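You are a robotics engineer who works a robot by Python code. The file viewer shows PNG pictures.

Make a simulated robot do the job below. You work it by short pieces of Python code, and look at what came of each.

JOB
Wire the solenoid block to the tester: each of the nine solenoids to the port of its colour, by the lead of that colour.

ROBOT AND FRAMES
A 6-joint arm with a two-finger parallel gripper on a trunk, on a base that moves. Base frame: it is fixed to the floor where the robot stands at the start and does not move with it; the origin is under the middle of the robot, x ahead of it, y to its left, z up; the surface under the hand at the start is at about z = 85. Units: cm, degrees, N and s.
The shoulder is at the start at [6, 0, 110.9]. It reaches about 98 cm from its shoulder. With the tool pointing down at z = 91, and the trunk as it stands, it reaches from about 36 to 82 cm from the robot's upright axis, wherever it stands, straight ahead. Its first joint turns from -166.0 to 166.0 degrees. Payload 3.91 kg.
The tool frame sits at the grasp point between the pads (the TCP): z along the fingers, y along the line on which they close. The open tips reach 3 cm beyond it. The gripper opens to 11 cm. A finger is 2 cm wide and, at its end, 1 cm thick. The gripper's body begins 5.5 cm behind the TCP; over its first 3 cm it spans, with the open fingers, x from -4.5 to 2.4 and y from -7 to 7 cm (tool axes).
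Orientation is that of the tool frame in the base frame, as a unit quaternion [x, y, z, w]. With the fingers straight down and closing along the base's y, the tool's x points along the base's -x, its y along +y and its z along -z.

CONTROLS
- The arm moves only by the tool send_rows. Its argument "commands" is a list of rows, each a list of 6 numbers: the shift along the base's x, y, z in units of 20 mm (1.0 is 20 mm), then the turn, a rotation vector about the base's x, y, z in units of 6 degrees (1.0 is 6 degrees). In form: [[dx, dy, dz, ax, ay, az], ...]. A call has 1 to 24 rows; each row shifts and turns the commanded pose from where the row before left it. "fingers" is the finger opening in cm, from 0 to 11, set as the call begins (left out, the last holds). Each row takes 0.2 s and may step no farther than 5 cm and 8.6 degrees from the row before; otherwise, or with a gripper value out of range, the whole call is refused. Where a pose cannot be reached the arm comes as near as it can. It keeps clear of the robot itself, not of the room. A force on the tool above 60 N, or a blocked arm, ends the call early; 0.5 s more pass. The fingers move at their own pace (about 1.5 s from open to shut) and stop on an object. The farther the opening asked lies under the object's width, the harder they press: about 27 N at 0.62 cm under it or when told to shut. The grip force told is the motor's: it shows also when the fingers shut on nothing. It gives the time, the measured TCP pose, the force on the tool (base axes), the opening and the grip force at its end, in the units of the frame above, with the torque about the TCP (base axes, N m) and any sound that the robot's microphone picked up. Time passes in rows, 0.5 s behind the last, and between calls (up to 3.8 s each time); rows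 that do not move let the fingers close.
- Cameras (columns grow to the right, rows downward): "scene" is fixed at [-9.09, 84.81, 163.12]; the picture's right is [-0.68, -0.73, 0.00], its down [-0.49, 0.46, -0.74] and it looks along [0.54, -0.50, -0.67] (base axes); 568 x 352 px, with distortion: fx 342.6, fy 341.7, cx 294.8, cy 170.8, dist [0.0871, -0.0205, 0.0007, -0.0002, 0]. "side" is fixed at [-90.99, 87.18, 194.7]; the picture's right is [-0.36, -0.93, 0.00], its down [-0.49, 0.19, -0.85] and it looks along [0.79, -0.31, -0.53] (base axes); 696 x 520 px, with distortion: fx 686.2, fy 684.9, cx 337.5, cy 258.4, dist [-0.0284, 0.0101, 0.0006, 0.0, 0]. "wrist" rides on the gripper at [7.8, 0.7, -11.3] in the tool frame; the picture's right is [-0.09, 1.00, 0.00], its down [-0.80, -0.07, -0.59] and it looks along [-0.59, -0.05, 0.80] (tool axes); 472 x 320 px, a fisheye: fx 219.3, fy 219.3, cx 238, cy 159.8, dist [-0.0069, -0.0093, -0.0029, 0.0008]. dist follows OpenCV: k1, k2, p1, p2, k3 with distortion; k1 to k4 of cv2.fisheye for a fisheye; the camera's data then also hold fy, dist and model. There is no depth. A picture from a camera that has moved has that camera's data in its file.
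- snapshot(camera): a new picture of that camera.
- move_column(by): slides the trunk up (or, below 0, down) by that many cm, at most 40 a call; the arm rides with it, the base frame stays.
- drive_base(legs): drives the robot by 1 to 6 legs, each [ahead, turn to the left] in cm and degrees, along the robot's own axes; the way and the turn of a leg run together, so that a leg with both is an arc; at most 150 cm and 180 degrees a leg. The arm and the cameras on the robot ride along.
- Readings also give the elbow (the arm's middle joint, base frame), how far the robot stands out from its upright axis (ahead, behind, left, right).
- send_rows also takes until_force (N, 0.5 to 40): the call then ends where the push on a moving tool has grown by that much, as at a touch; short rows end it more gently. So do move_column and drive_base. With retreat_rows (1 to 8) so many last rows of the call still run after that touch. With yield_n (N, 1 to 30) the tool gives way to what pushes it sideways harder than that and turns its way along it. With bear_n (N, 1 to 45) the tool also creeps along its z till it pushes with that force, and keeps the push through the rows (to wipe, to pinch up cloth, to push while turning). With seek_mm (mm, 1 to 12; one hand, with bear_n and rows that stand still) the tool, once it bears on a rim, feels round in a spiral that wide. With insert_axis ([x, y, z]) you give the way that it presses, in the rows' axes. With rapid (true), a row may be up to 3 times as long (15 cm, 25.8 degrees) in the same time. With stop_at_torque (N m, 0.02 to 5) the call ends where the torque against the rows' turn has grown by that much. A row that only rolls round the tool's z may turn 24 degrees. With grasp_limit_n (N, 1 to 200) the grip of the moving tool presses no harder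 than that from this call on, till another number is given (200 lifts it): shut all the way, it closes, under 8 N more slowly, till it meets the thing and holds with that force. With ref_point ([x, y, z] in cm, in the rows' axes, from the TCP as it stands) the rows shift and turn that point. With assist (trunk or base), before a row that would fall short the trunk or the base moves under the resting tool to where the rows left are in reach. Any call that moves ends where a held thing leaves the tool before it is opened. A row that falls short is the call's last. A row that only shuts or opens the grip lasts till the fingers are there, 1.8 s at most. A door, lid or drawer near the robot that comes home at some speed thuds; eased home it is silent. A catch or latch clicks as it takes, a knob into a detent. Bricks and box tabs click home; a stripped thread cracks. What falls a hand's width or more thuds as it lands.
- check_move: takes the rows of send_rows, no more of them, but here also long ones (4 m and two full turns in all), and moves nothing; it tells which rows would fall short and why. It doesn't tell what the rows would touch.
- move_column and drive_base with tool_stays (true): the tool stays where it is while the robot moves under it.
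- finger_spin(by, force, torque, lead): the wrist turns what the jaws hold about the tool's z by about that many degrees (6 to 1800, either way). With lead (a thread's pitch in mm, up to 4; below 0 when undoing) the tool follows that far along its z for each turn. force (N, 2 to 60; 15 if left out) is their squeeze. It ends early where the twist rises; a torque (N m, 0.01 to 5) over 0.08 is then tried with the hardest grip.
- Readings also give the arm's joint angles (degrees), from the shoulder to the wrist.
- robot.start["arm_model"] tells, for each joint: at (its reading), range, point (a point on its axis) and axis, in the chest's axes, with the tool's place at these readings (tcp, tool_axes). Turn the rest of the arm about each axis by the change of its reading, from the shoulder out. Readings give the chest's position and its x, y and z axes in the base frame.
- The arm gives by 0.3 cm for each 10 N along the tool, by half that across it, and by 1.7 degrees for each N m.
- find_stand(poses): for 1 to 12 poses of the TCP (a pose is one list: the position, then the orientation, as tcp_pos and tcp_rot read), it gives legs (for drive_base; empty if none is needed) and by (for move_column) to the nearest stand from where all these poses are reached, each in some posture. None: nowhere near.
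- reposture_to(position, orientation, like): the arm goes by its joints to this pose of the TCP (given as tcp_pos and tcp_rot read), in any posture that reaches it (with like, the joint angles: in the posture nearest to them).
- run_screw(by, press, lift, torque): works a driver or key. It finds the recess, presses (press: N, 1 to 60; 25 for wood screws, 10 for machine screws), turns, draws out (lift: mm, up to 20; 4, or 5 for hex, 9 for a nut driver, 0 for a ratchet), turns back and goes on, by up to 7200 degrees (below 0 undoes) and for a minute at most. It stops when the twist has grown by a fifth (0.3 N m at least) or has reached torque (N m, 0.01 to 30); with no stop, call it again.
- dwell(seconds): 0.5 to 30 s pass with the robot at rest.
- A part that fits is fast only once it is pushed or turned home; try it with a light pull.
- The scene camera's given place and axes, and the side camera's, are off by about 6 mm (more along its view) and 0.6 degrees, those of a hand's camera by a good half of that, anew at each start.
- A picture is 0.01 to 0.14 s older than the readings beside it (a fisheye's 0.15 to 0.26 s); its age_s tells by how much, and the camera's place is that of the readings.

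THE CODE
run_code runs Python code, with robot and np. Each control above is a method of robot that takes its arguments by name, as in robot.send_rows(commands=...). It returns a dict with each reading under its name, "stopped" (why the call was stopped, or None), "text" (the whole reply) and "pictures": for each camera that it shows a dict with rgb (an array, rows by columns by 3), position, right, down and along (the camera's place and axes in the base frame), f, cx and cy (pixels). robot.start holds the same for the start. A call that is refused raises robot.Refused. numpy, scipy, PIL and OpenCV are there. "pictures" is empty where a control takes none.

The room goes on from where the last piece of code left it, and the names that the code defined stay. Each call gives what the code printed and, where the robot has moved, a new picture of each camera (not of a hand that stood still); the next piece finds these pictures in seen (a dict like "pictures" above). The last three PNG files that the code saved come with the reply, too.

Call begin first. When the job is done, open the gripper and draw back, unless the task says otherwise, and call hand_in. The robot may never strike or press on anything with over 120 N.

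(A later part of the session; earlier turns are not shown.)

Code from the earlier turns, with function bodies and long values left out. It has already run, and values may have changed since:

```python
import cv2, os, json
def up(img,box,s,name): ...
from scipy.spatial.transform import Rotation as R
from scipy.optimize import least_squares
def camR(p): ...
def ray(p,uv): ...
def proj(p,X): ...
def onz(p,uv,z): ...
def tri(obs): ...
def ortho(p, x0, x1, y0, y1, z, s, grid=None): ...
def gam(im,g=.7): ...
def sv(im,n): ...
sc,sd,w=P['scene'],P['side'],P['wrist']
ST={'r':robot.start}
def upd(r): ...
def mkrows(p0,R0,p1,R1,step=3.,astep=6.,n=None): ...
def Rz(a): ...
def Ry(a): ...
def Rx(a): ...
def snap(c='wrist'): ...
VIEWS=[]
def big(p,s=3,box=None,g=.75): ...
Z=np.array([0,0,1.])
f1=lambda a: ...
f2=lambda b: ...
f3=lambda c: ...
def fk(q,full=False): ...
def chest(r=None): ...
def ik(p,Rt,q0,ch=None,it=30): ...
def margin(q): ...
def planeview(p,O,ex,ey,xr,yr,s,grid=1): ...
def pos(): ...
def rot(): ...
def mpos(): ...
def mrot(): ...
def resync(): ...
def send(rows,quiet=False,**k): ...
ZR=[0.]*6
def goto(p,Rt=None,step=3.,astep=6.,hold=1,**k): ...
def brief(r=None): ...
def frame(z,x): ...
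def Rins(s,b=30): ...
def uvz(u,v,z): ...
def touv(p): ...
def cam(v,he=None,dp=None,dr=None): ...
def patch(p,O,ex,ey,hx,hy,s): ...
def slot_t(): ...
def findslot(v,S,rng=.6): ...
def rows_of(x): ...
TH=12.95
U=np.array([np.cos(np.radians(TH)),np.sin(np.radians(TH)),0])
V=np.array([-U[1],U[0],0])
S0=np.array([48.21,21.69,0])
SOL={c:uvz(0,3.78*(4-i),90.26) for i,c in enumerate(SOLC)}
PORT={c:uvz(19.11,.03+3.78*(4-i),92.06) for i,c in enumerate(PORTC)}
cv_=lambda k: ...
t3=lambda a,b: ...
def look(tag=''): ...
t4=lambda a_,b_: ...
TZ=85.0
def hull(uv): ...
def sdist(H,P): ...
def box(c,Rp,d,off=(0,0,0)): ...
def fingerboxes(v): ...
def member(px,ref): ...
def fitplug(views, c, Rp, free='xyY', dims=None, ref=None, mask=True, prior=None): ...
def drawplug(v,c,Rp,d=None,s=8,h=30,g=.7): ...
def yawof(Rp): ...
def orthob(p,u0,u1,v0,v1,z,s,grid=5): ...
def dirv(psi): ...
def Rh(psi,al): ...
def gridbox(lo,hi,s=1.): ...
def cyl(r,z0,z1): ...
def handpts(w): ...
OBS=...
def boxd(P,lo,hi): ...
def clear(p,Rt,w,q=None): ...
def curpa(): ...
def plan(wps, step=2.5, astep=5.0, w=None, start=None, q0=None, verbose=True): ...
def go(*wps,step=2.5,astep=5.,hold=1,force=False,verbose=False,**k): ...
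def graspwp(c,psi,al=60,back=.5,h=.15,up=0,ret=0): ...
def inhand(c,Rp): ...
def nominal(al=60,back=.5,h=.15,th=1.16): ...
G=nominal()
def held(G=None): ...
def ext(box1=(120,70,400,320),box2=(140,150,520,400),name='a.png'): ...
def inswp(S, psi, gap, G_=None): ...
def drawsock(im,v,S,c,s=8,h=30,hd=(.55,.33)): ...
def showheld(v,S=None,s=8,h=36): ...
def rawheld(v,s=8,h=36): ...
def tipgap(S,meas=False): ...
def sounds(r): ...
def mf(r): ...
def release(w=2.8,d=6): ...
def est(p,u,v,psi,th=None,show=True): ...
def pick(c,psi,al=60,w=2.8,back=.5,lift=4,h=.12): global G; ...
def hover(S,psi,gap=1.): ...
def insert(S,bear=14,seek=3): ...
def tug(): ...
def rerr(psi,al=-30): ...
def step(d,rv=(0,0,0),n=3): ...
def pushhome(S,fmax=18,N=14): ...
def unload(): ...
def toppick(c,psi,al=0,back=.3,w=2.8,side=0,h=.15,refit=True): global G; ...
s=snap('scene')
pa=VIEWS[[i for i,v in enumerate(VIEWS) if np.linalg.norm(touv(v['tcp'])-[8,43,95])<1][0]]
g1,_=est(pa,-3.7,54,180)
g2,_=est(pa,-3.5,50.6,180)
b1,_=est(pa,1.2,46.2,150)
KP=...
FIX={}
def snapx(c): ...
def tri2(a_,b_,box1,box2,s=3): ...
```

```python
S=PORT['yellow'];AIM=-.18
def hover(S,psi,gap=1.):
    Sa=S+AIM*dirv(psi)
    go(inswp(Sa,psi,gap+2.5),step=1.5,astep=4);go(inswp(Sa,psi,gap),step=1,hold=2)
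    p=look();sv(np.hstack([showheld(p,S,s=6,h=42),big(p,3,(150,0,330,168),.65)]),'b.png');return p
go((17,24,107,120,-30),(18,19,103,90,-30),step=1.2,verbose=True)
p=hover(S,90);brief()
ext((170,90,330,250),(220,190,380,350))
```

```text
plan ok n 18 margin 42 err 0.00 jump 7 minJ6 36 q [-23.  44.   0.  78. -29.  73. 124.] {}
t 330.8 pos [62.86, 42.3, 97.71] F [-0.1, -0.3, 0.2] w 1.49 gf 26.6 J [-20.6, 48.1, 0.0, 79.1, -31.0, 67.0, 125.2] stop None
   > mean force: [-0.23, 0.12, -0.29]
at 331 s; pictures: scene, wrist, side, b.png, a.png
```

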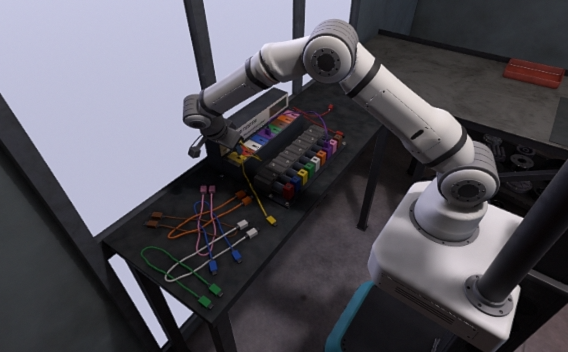

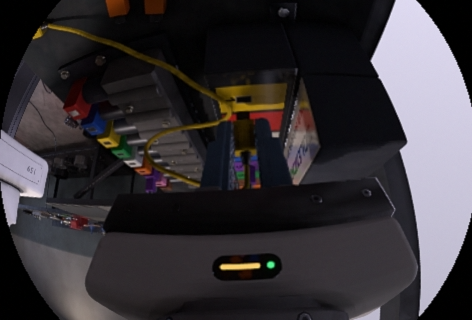

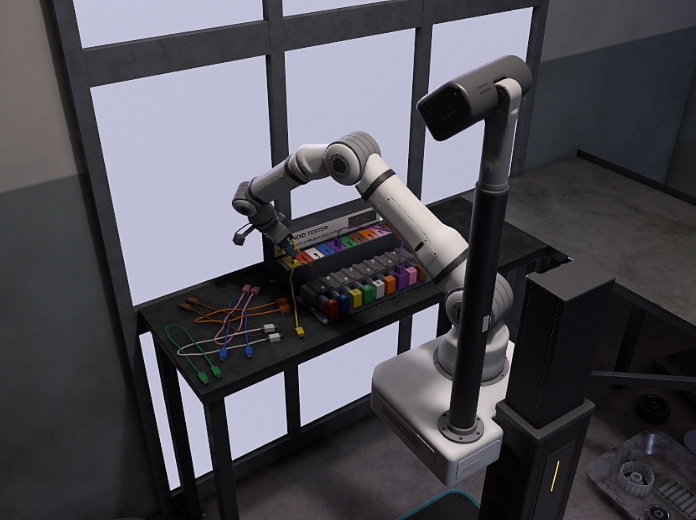

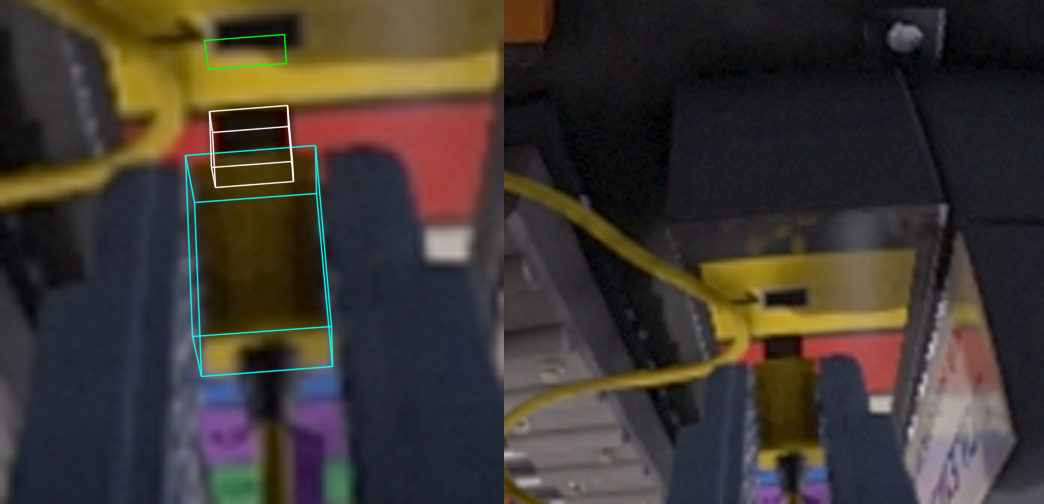

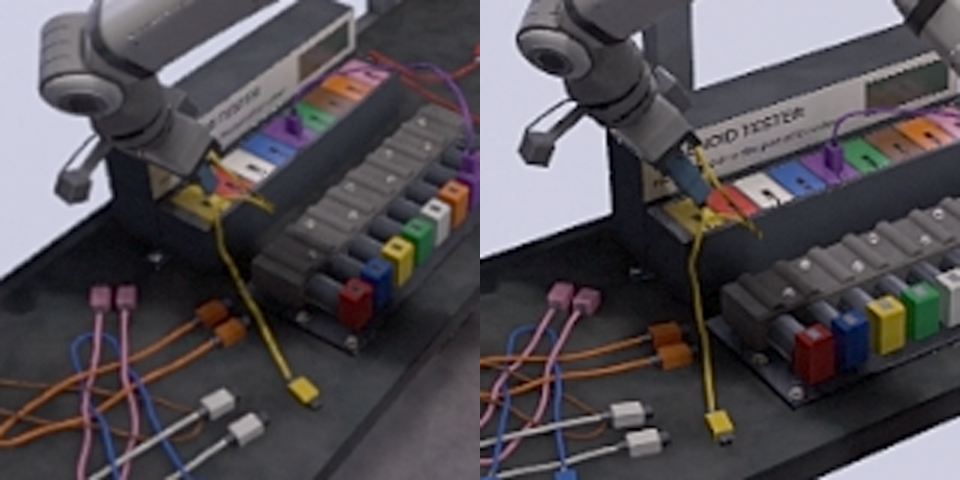

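```python
def insert(S,fmax=20):
    g0=tipgap(S)
    r=goto(pos()-(g0[2]+1.0)*Z,step=.1,until_force=4,hold=0,quiet=True);snd=sounds(r);print('touch',tipgap(S),r['wrist_force'],snd)
    if snd: return True
    if tipgap(S)[2]>.55: raise RuntimeError('early touch')
    return push(S,fmax)
def push(S,fmax=20,N=16,seek=True):
    z0=mpos()[2];F=mf(step([0,0,0]));log=[];ok=False;stuck=0
    for i in range(N):
        lat=np.array([F[0],F[1],0]);d=np.clip(lat*.014,-.07,.07)*(np.linalg.norm(lat)>1.0)+np.array([0,0,-.13 if F[2]<fmax-2 else 0])
        r=step(d);F=mf(r);g=tipgap(S,True);log.append('%.2f:%.0f,%.0f,%.0f'%(g[2],F@U,F@V,F[2]))
        if sounds(r): ok=True;break
        if F[2]>8 and z0-mpos()[2]<.08 and g[2]>-.25 and np.linalg.norm(F[:2])<2.5: stuck+=1
        if stuck>=2: break
    resync();print(' '.join(log),tipgap(S),sounds(r))
    return ok
goto(pos()+.1*U+.12*V)
ok=insert(S);p=look();sv(np.hstack([showheld(p,S,s=6,h=42),rawheld(p,s=6,h=42)]),'b.png')
```

```text
touch [ 0.01 -0.05 -0.05] [0.2, 0.6, 0.7] []
-0.09:0,1,1 -0.22:1,1,2 -0.27:1,0,4 -0.38:-1,2,4 -0.47:-1,2,5 -0.49:-0,-0,7 -0.55:0,-0,9 -0.49:0,-0,11 -0.74:-1,-0,13 -0.97:0,0,10 [ 0.13 -0.02 -0.97] ['heard: snap']
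at 345 s; pictures: scene, wrist, side, b.png
```

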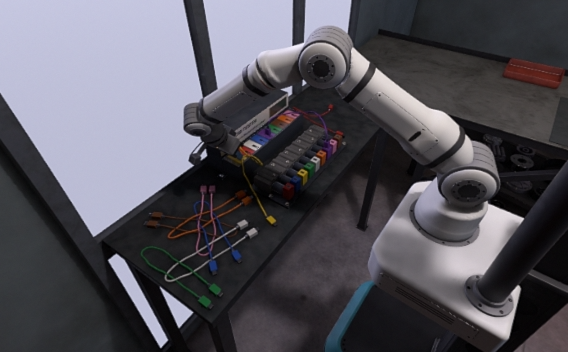

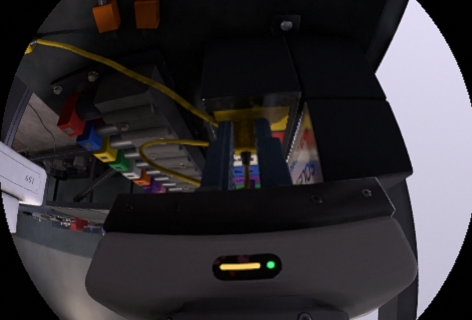

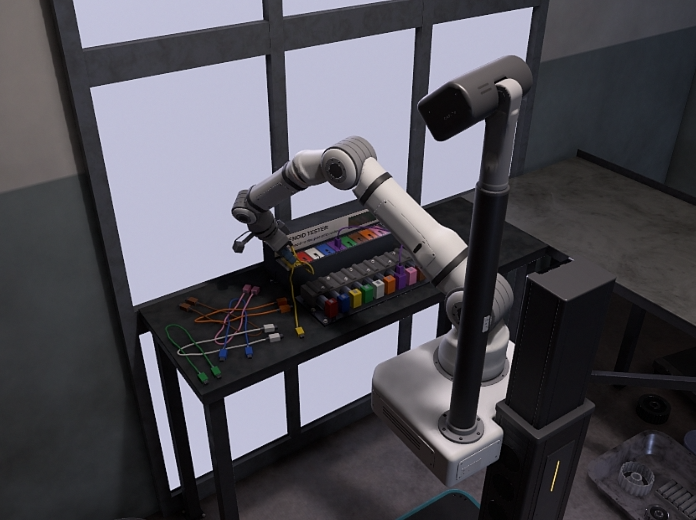

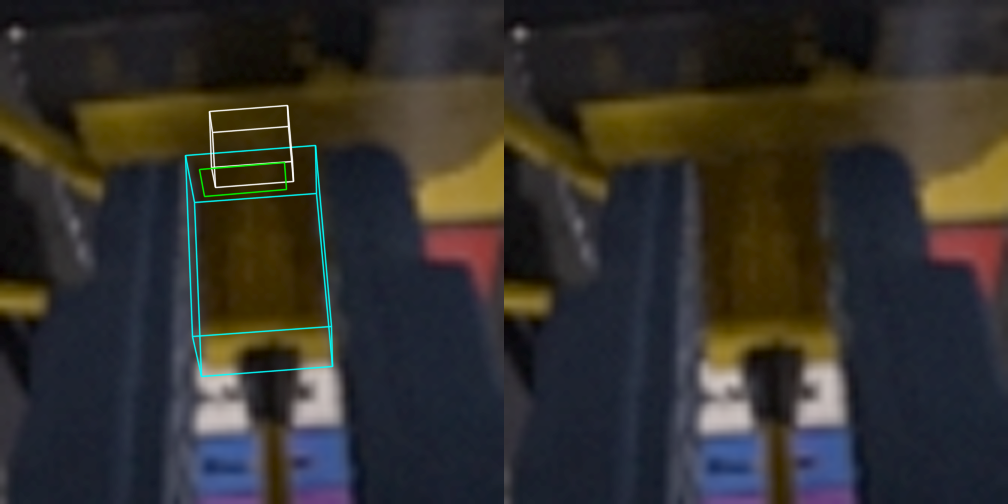

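```python
def finish():
    unload()
    if not tug(): raise RuntimeError('tug failed')
    release();return look()
p=finish();i1=big(p,3,(140,0,332,200),.65)
go((15,22,108,90,-30),(4,26,108,180,0),(3,26,98,180,0),fingers=9,verbose=True);p=look()
sv(np.hstack([i1,orthob(p,-8,22,12,42,85.6,20)]),'b.png')
ext((170,90,330,250),(220,190,380,350))
```

```text
tug [-2.2] rise 0.00 []
plan ok n 28 margin 35 err 0.00 jump 6 minJ6 40 q [-25.  28.   0. 112.   0.  40.  24.] {'fing-wall': 1.3}
at 359 s; pictures: scene, wrist, side, b.png, a.png
```

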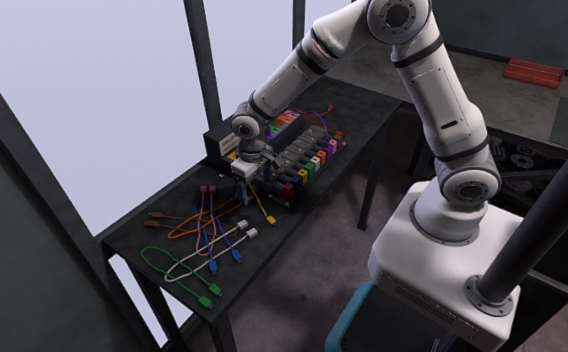

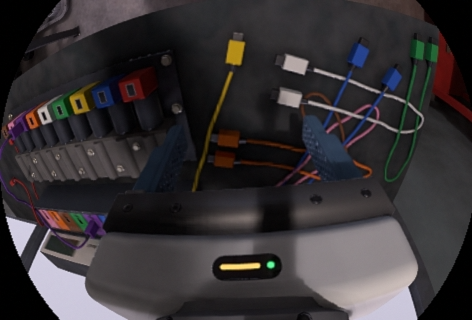

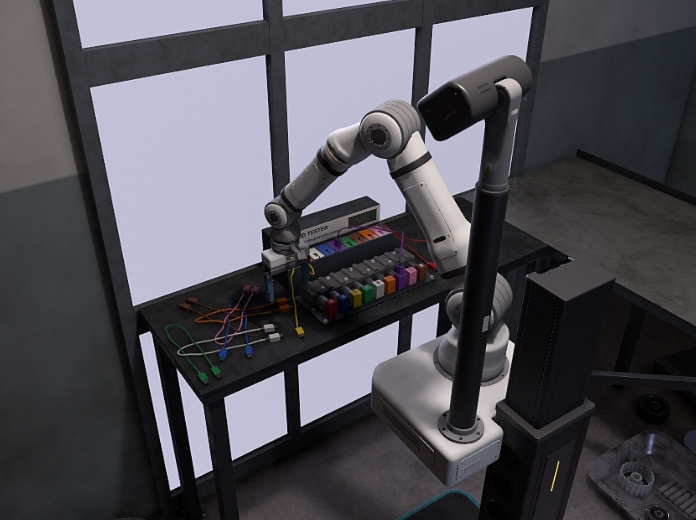

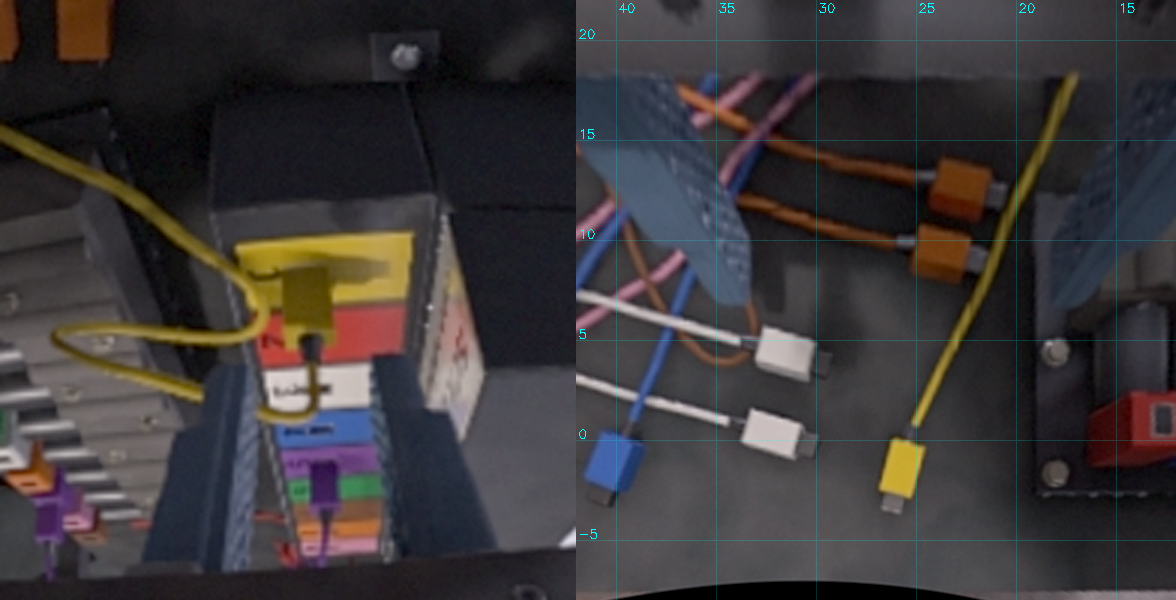

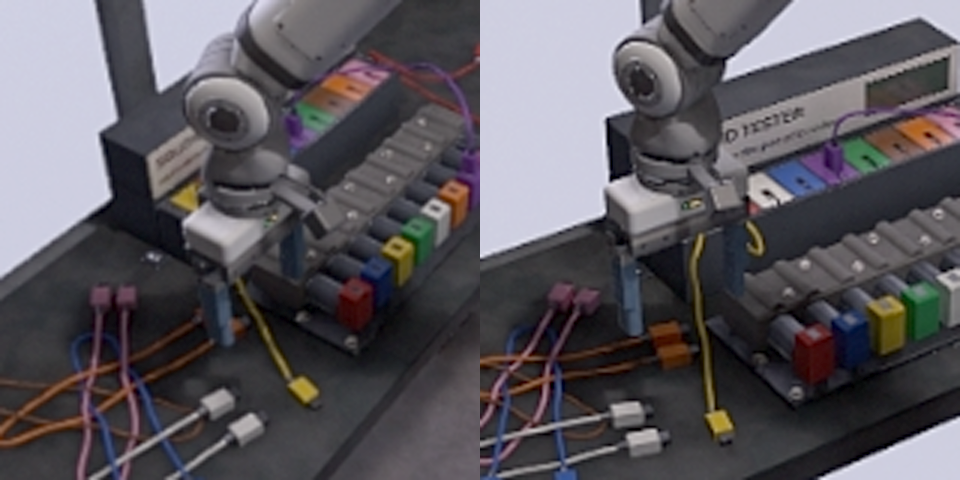

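```python
cB,psi=est(p,-1.5,25.7,167)
for dp in(0,8):
  for al in(60,52,45): print(dp,al,end=' ');plan([graspwp(cB,psi+dp,al,up=9),graspwp(cB,psi+dp,al)],w=2.8)
```

```text
plug [-1.41 25.74 85.58] 166.3 0.181
0 60 PLAN BAD n 17 margin 17 err 0.00 jump 5 minJ6 45 q [-15.  63.   0.  82.  24.  92.  15.] {'bump-bench': 1.5, 'fing-bench': 0.2, 'body-block': -0.6, 'wrist-deck': 0.6, 'arm-deck': 0.7, 'wrist-wall': 0.0, 'arm-wall': 0.2}
0 52 PLAN BAD n 15 margin 25 err 0.00 jump 5 minJ6 45 q [-16.  58.   0.  87.  22.  83.  16.] {'fing-bench': 0.2, 'body-block': -0.2, 'wrist-wall': 1.5}
0 45 plan ok n 14 margin 32 err 0.00 jump 5 minJ6 45 q [-17.  54.   0.  92.  21.  76.  16.] {'fing-bench': 0.2, 'body-block': 0.0}
8 60 plan ok n 17 margin 14 err 0.00 jump 5 minJ6 45 q [-18.  64.   0.  79.  19.  95.  13.] {'bump-bench': 1.5, 'fing-bench': 0.2, 'body-block': 0.5, 'wrist-wall': 0.7, 'arm-wall': 1.5}
8 52 plan ok n 15 margin 22 err 0.00 jump 5 minJ6 46 q [-18.  59.   0.  85.  18.  86.  13.] {'fing-bench': 0.2, 'body-block': 0.8}
8 45 plan ok n 14 margin 29 err 0.00 jump 5 minJ6 45 q [-19.  55.   0.  89.  17.  78.  14.] {'fing-bench': 0.2, 'body-block': 0.9}
at 359 s; pictures: none, as the robot has not moved
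```

```python
def pick(c,psi,al=60,w=2.8,back=.5,lift=4,h=.12,dpsi=0):
    global G
    ph=psi+dpsi
    go(graspwp(c,ph,al,back,up=3.5),fingers=4.5,hold=2)
    p=look();c1,Rp,d,e=fitplug([p],c,Rz(TH+psi),'xy');print('refit',touv(c1)-touv(c),round(e,3))
    i0=drawplug(p,c1,Rp,s=5,h=28)
    if np.linalg.norm(c1-c)>.6: sv(i0,'b.png');raise RuntimeError('plug not where expected')
    c=c1
    go(graspwp(c,ph,al,back,up=2.3),fingers=w,hold=3)
    r=go(graspwp(c,ph,al,back,h),step=.4,until_force=4)
    G=nominal(al,back,h);p1=look()
    if r['stopped']: sv(np.hstack([i0,showheld(p1,s=5,h=28)]),'b.png');brief();raise RuntimeError('touched')
    r=send([ZR]*3,fingers=0)
    goto(pos()+lift*Z,step=1);print('held w',ST['r']['width'],ST['r']['grasp_force']);p3=look()
    sv(np.hstack([i0,showheld(p1,s=5,h=28),showheld(p3,s=5,h=28),rawheld(p3,s=5,h=28)]),'c.png')
    if not 1.4<ST['r']['width']<1.65: raise RuntimeError('odd width')
go(graspwp(cB,psi+10,52,up=8),verbose=True)
pick(cB,psi,52,w=3.1,dpsi=10)
S=SOL['yellow'];AIM=-.1
go((0,25,100,170,30),(2,20,104,130,-10),(3,14,103,90,-38),step=1.5,verbose=True)
p=hover(S,90);brief()
ext((170,90,330,250),(220,190,380,350))
```

```text
plan ok n 11 margin 22 err 0.00 jump 5 minJ6 45 q [-19.  51.   0.  86.  17.  93.  14.] {}
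refit [-0.02  0.14  0.  ] 0.163
held w 1.48 27.2
plan ok n 28 margin 29 err 0.00 jump 8 minJ6 42 q [-26.  28.   0. 111. -38.  65. 139.] {}
t 376.3 pos [46.11, 31.07, 95.66] F [0.0, -0.2, 0.4] w 1.48 gf 26.9 J [-22.8, 31.8, 0.0, 120.9, -45.5, 53.5, 147.7] stop None
   > mean force: [-0.59, -0.09, -0.48]
at 376 s; pictures: scene, wrist, side, c.png, b.png, a.png
```

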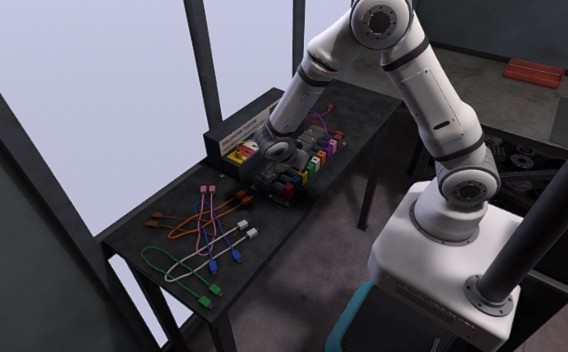

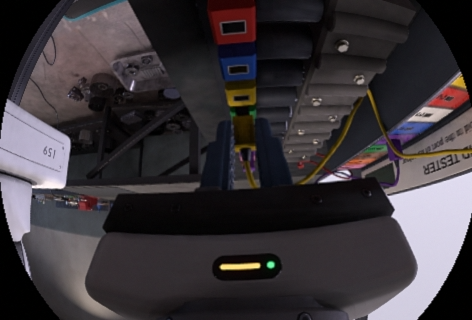

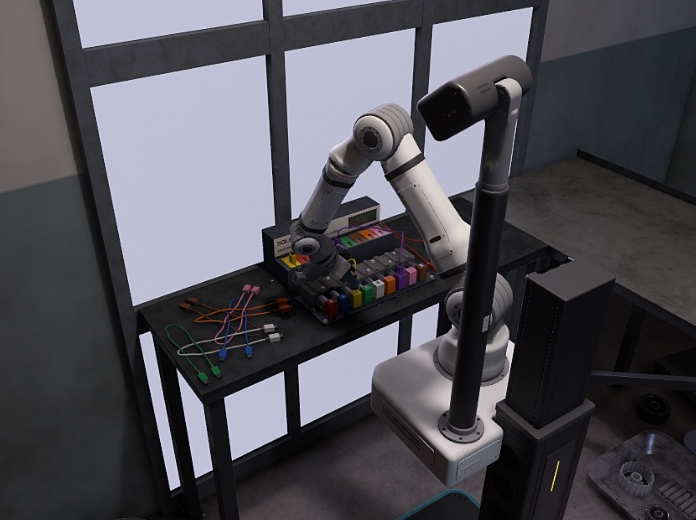

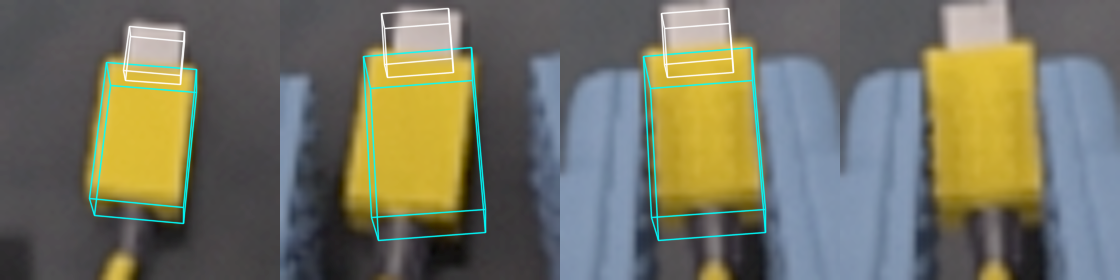

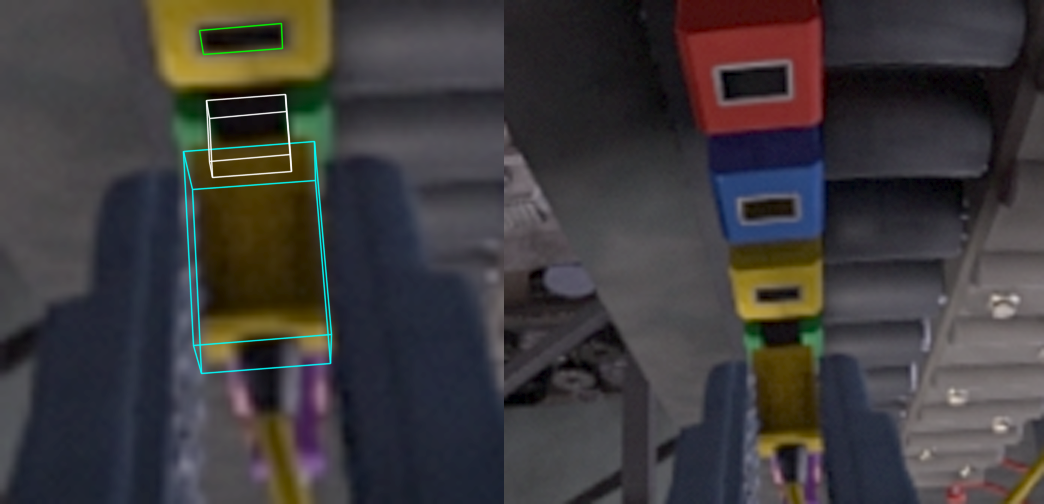

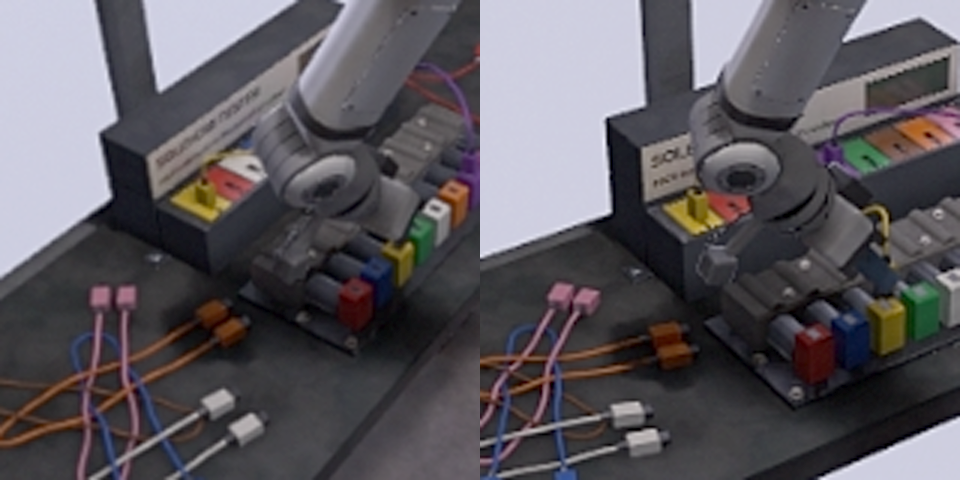

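```python
ok=insert(S)
if ok:
    p=finish();i1=big(p,3,(140,0,332,200),.65)
    go((0,14,110,90,-30),(8,8,112,180,0),fingers=11);p=look()
    sv(np.hstack([i1,big(p,3,(90,0,390,200),.65)]),'b.png')
    ext((180,70,370,230),(240,180,460,340))
```

```text
touch [-0.02  0.05 -0.1 ] [-1.7, -0.1, 1.1] []
-0.10:-0,-1,4 -0.27:-1,-0,4 -0.32:-0,-0,6 -0.30:-0,-0,8 -0.39:0,-0,10 -0.43:0,-1,11 -0.63:-0,-1,10 -0.76:-0,-1,10 [-0.07  0.05 -0.76] ['heard: snap']
tug [0.5, -2.4] rise 0.01 []
at 401 s; pictures: scene, wrist, side, b.png, a.png
```

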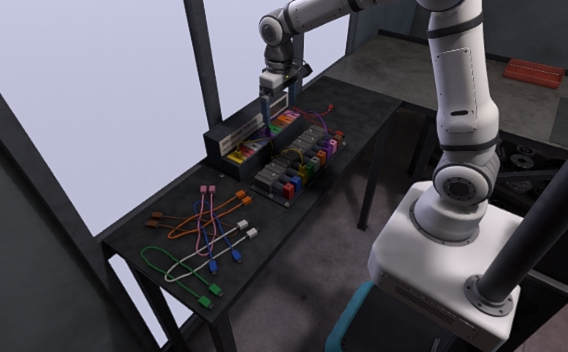

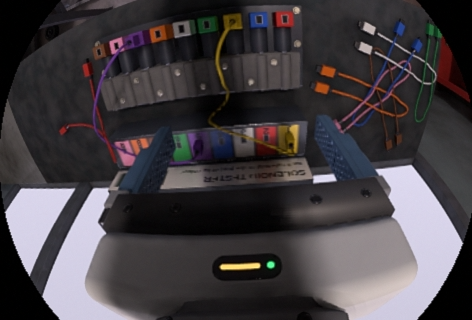

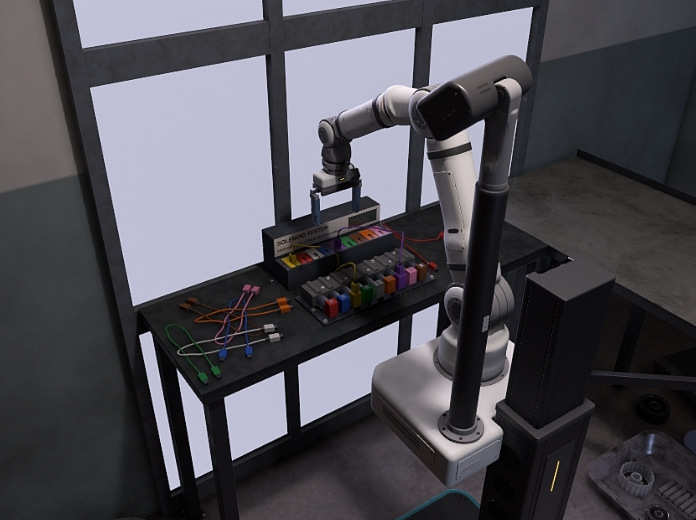

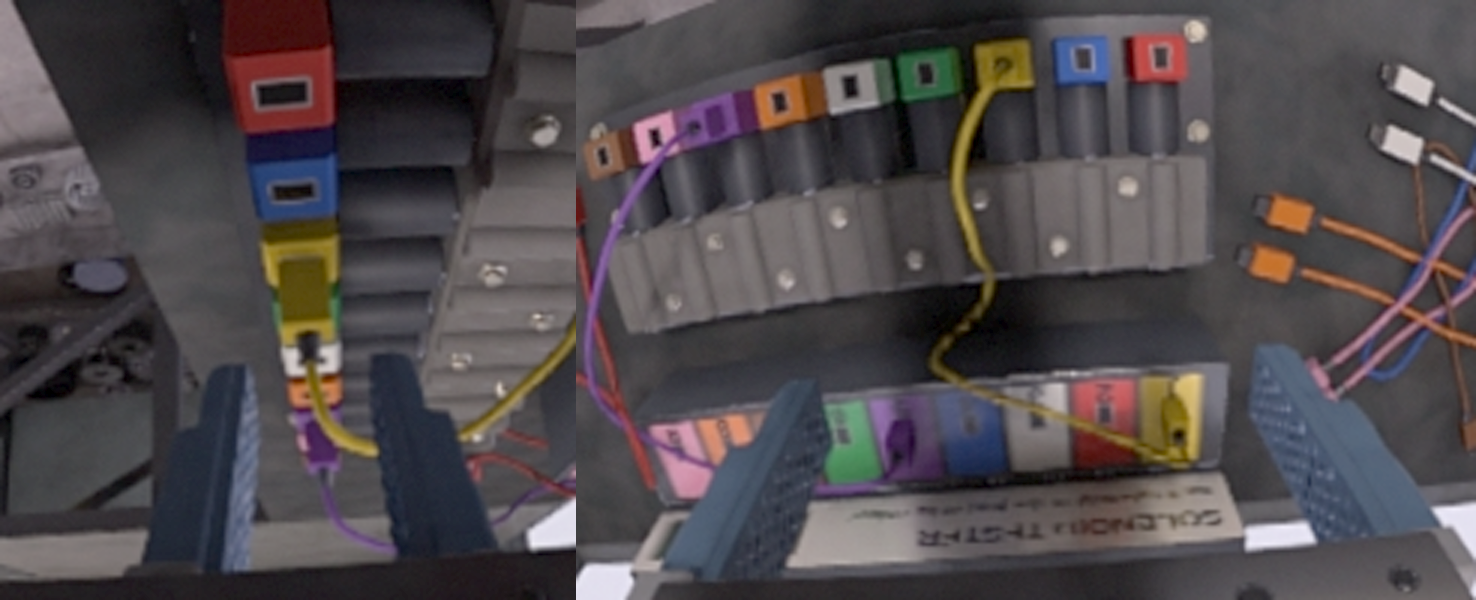

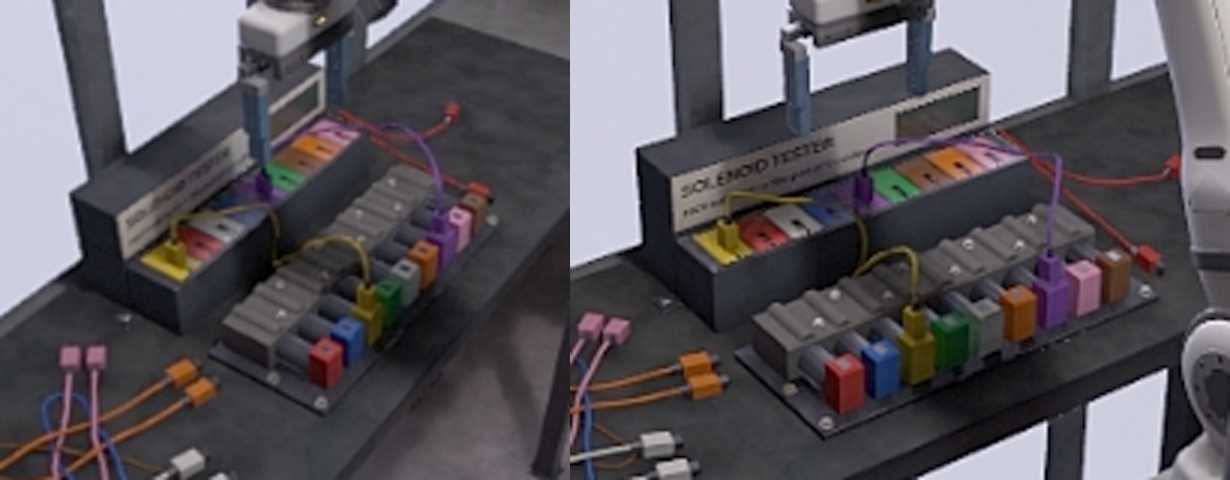

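```python
vs=[p]
go((20,14,108,180,0));vs.append(look())
go((20,0,108,180,0));vs.append(look())
go((11,-8,108,180,0));vs.append(look())
go((20,-18,108,180,0));vs.append(look())
go((16,-32,102,180,0));pr=look();vs.append(pr)
HUE={'yellow':(25,8),'purple':(141,9),'red':(0,6),'blue':(109,8),'green':(68,12),'orange':(11,4),'pink':(167,7),'brown':(11,5)}
def cmask(v,col):
    h=cv2.cvtColor(v['rgb'],cv2.COLOR_RGB2HSV).astype(int)
    if col=='white': return ((h[...,1]<45)&(h[...,2]>125))
    h0,dh=HUE[col];d=np.abs((h[...,0]-h0+90)%180-90)
    return (d<=dh)&(h[...,1]>(55 if col=='pink' else 85))&(h[...,2]>25)
def visible(v,X,uv):
    ok=(uv[:,0]>1)&(uv[:,0]<470)&(uv[:,1]>0)&(uv[:,1]<185)&(np.hypot(uv[:,0]-238,uv[:,1]-160)<232)
    m=np.zeros((320,472),np.uint8)
    for fb in fingerboxes(v): cv2.fillConvexPoly(m,hull(proj(v,fb)).round().astype(np.int32),1)
    m=cv2.dilate(m,np.ones((5,5)));i=np.clip(uv.round().astype(int),0,[471,319])
    return ok&(m[i[:,1],i[:,0]]==0),i
def carve(vs,col,lo=(-3,-26,86),hi=(23,26,104),s=.3,minv=3):
    Gd=np.array(np.meshgrid(*[np.arange(l,h,s) for l,h in zip(lo,hi)],indexing='ij')).reshape(3,-1).T
    for n in('block','deck'): Gd=Gd[boxd(Gd,*OBS[n])>(.25 if n=='deck' else -.8)]
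    X=S0+Gd[:,:1]*U+Gd[:,1:2]*V+Gd[:,2:]*Z;hit=np.zeros(len(X));see=np.zeros(len(X))
    for v in vs:
        m=cv2.dilate(cmask(v,col).astype(np.uint8),np.ones((3,3)));ok,i=visible(v,X,proj(v,X));see+=ok;hit+=ok&(m[i[:,1],i[:,0]]>0)
    return Gd[(hit>=minv)&(see-hit<=(see>=5))]
COL={'yellow':(240,210,0),'purple':(170,70,220),'red':(240,40,40),'blue':(60,110,255),'green':(30,200,80),'orange':(255,140,20),'pink':(255,150,200),'brown':(150,95,50),'white':(255,255,255)}
def plot3(d,name='a.png',s=16):
    W=56*s;top=np.full((30*s,W,3),40,np.uint8);fr=np.full((21*s,W,3),40,np.uint8)
    T=lambda u,v:(int((28-v)*s),int((25-u)*s));F_=lambda v,z:(int((28-v)*s),int((105-z)*s))
    for v in range(-25,26,5): cv2.line(top,T(25,v),T(-5,v),(70,70,70));cv2.line(fr,F_(v,105),F_(v,84),(70,70,70));cv2.putText(top,str(v),T(24,v),0,.4,(0,255,255))
    for u in range(0,25,5): cv2.line(top,T(u,28),T(u,-28),(70,70,70));cv2.putText(top,str(u),T(u,28),0,.4,(0,255,255))
    for z in range(85,105,5): cv2.line(fr,F_(28,z),F_(-28,z),(70,70,70));cv2.putText(fr,str(z),F_(28,z),0,.4,(0,255,255))
    for n in('block','deck'): lo,hi=OBS[n];cv2.rectangle(top,T(lo[0],lo[1]),T(hi[0],hi[1]),(150,150,150));cv2.rectangle(fr,F_(lo[1],lo[2]),F_(hi[1],hi[2]),(150,150,150))
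    for D in(SOL,PORT):
        for c,x in D.items(): q=touv(x);cv2.circle(top,T(q[0],q[1]),10,COL[c],1)
    for c,P_ in d.items():
        for q in P_: cv2.circle(top,T(q[0],q[1]),1,COL[c],-1);cv2.circle(fr,F_(q[1],q[2]),1,COL[c],-1)
    sv(np.vstack([top,fr]),name)
L={c:carve(vs,c) for c in('yellow','purple','red')};plot3(L)
sv(orthob(pr,0,30,-50,-14,85.6,16),'b.png')
```

```text
at 410 s; pictures: scene, wrist, side, a.png, b.png
```

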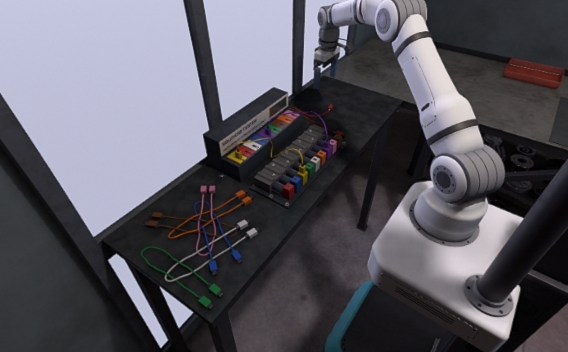

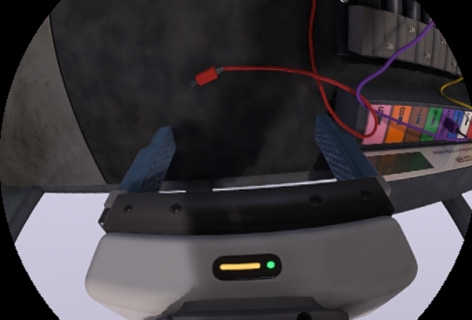

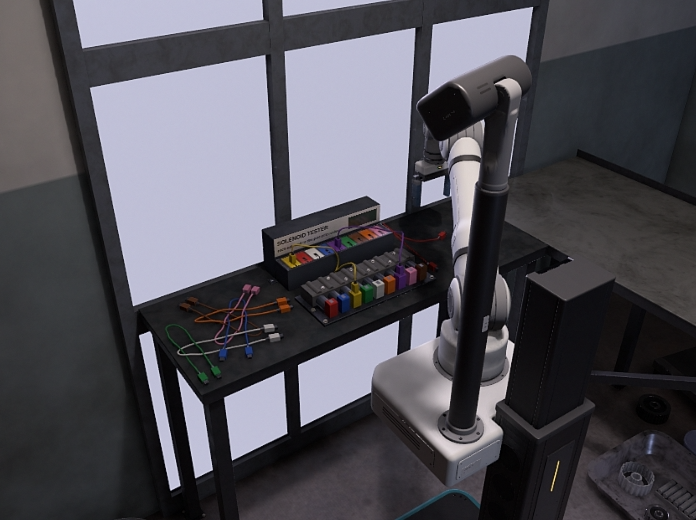

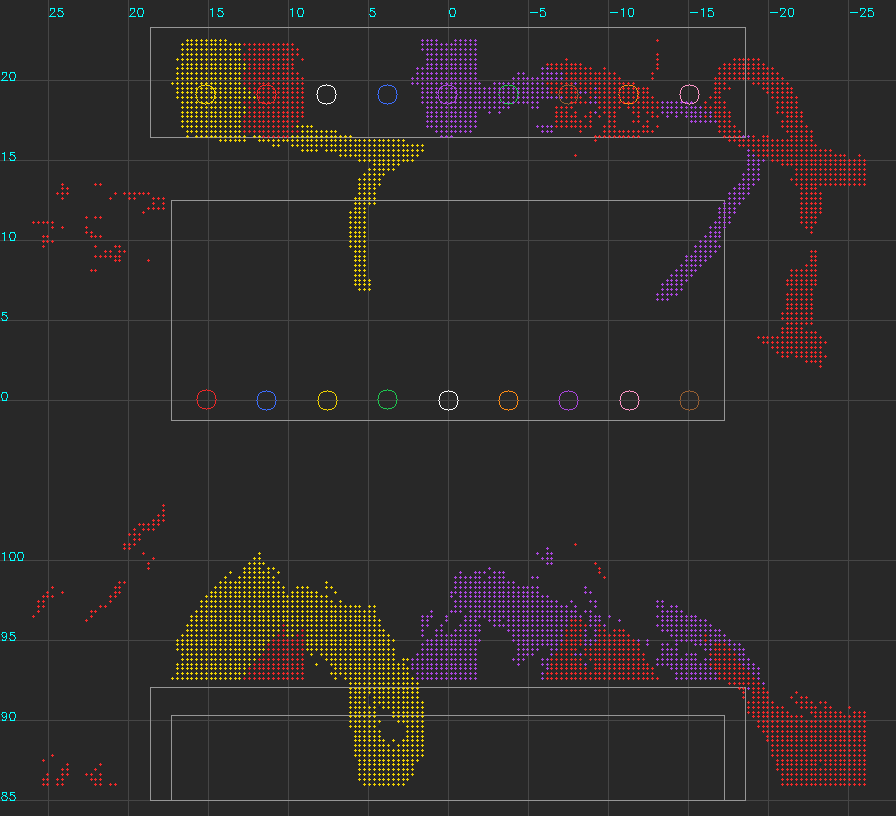

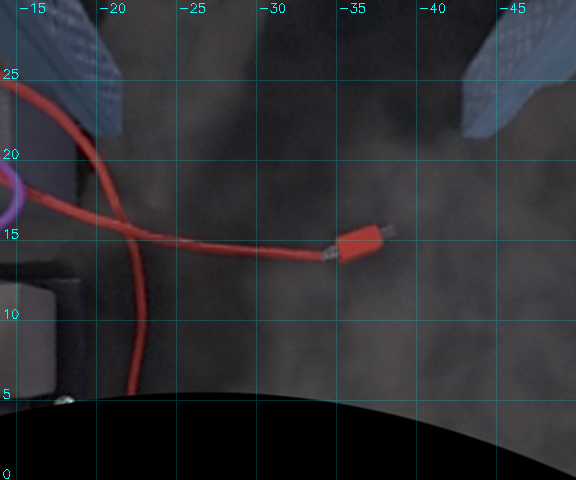

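```python
sv(np.hstack([big(pr,6,(320,50,420,150),.65),big(vs[4],6,(190,40,290,140),.65)]),'a.png')
go((14,-37,96,230,0));p=look()
go((12,-36,95,287,30));p2=look()
sv(np.hstack([orthob(p,10,20,-42,-32,86.6,50,1),orthob(p2,10,20,-42,-32,86.6,50,1)]),'b.png')
```

```text
at 415 s; pictures: scene, wrist, side, a.png, b.png
```

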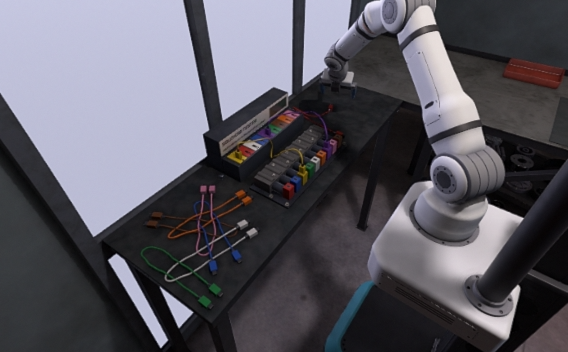

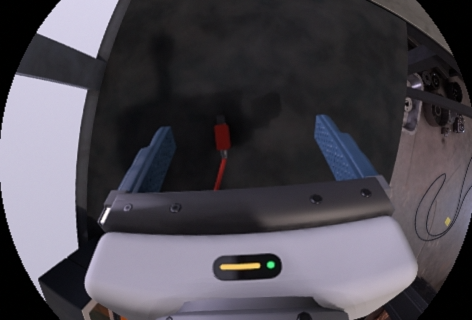

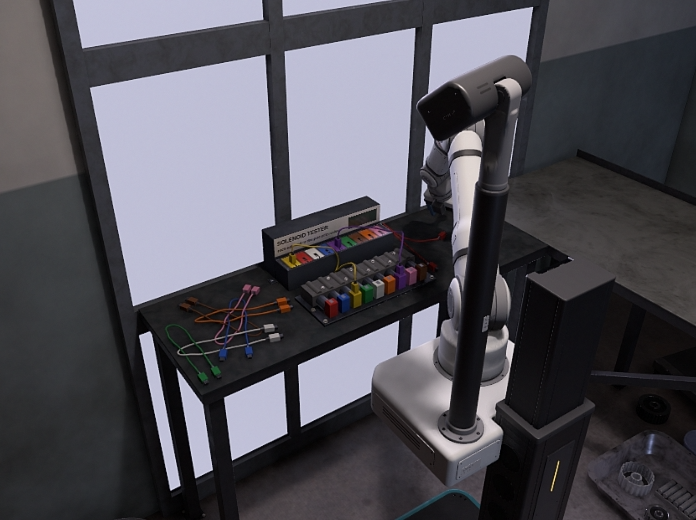

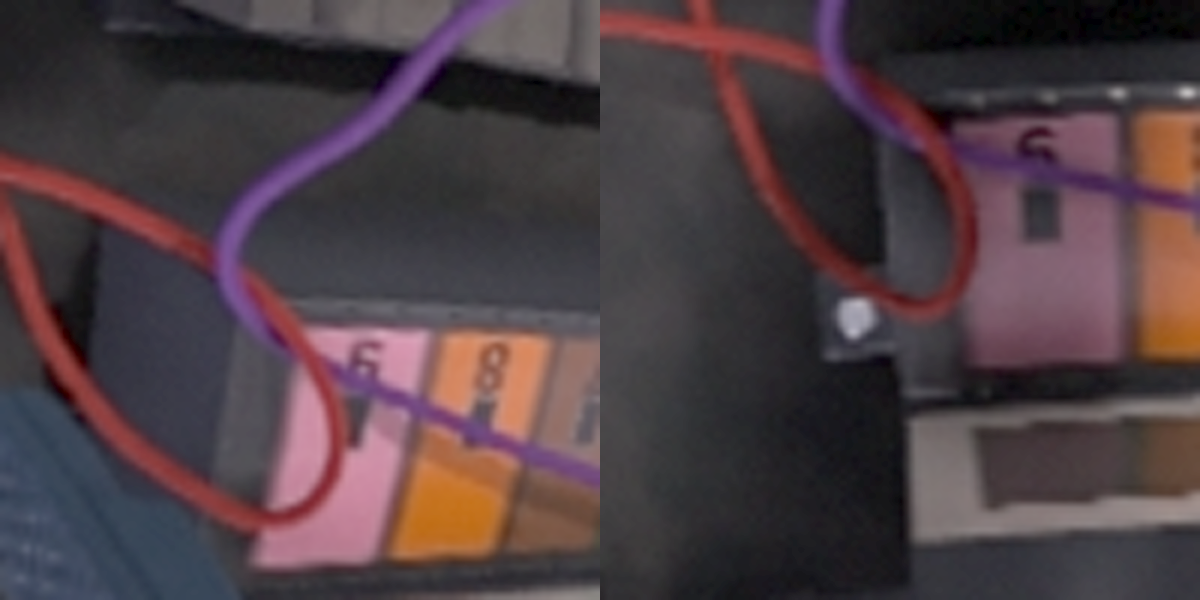

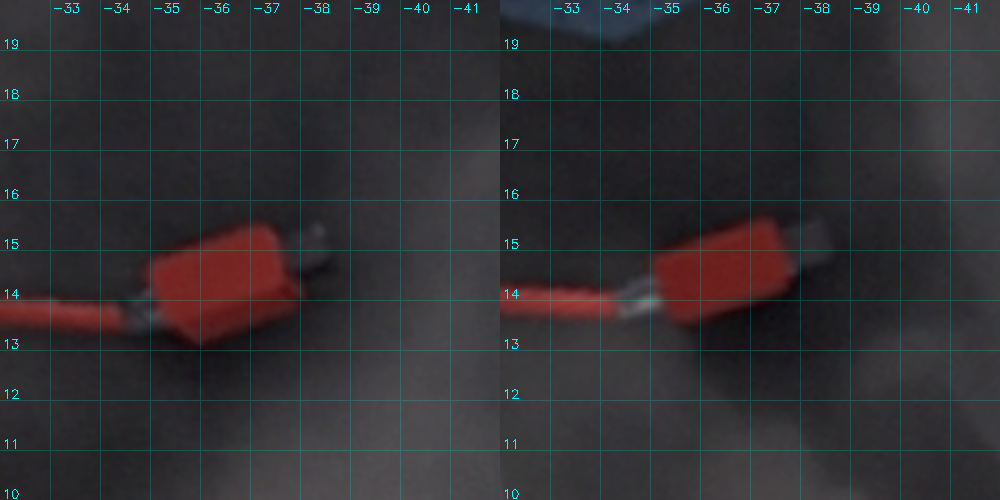

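```python
go((8,-34,102,230,0),(5,-27,100,180,0),fingers=6);p=look()
go((3,-23.5,95,180,0));p2=look()
sv(np.hstack([orthob(p,-2,8,-27,-17,86.4,50,1),orthob(p2,-2,8,-27,-17,86.4,50,1)]),'b.png')
for T in((2.6,1.66,1.2),(2.6,1.25,1.66)):
    c,Rp,d,e=fitplug([p,p2],uvz(2.8,-21.8,TZ+T[2]/2),Rz(TH+180),'xyY',dims=T);print(T,touv(c),yawof(Rp),e)
```

```text
(2.6, 1.66, 1.2) [  2.73 -21.98  85.6 ] 179.88128215921438 0.20183545301468536
(2.6, 1.25, 1.66) [  2.57 -21.99  85.83] 175.07290638287475 0.15646258714492922
at 422 s; pictures: scene, wrist, side, b.png
```

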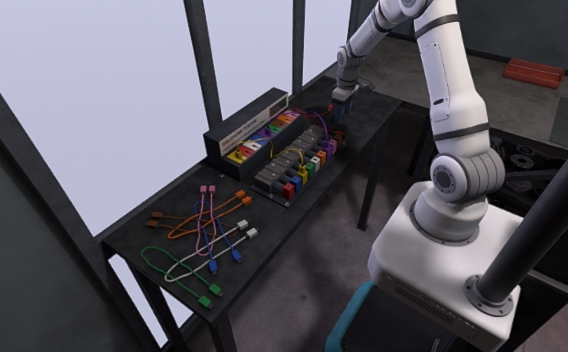

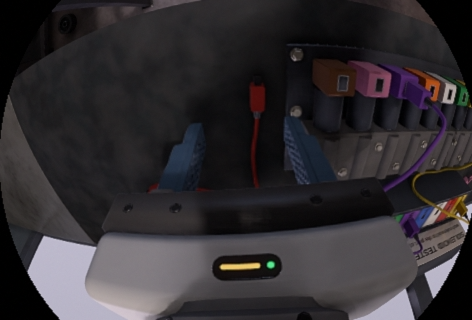

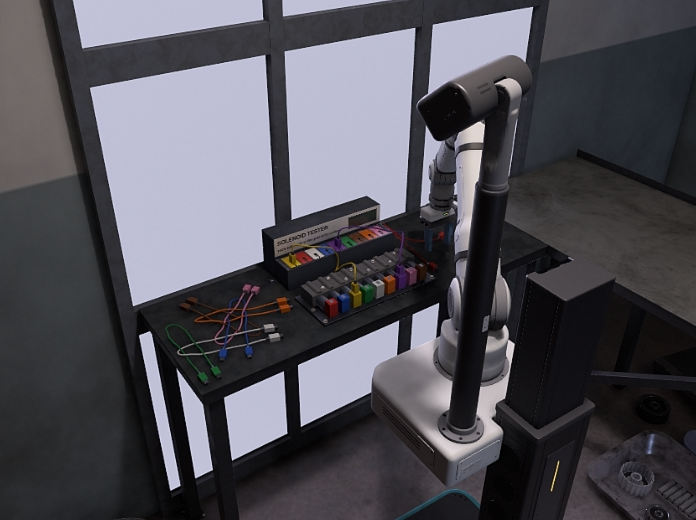

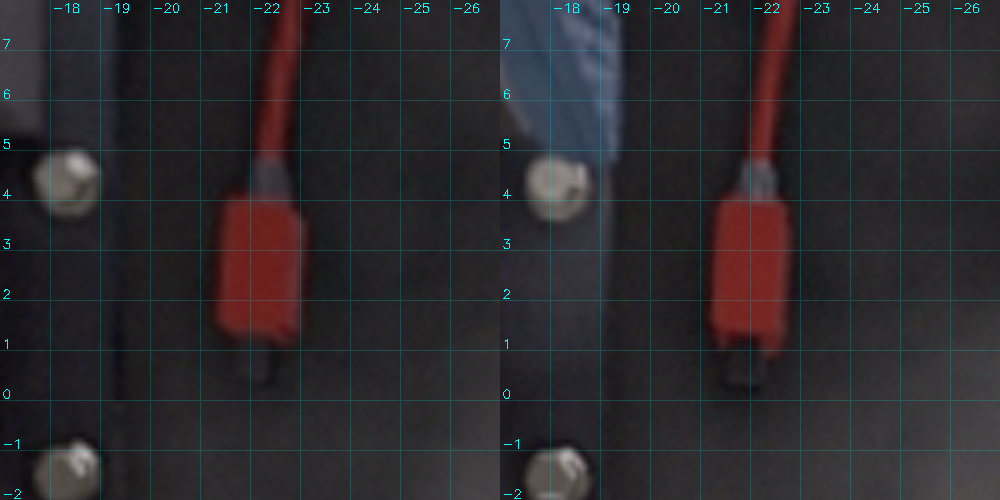

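```python
cR=c;psR=176
go((8,-24,108,180,0),(20.3,7,108,180,0),fingers=0.)
r=go((20.3,7,96.3,180,0),step=.8,until_force=3,verbose=True);brief()
if not r['stopped']:
    r=go((14,9,96.3,180,0),(8,14,96.3,180,0),step=.5,until_force=4);brief()
    go((9.5,12.5,None,None,None),(None,None,108,None,None),step=1.2)
    go((8,8,112,180,0),fingers=11);p=look()
    sv(big(p,3,(90,0,390,200),.65),'b.png')
    ext((180,70,370,230),(240,180,460,340))
```

```text
plan ok n 15 margin 51 err 0.01 jump 1 minJ6 51 q [-2. 44.  0. 85.  0. 51.  1.] {'fing-deck': 1.2}
t 431.3 pos [66.54, 33.02, 96.42] F [-0.6, -0.7, -1.3] w 0.0 gf 14.9 J [-2.2, 44.0, 0.0, 84.7, -0.2, 51.0, 0.9] stop None
t 438.4 pos [52.94, 37.17, 96.37] F [0.5, 0.2, -0.4] w 0.0 gf 14.9 J [-10.6, 31.0, 0.0, 110.1, -0.3, 38.6, 9.5] stop None
at 443 s; pictures: scene, wrist, side, b.png, a.png
```

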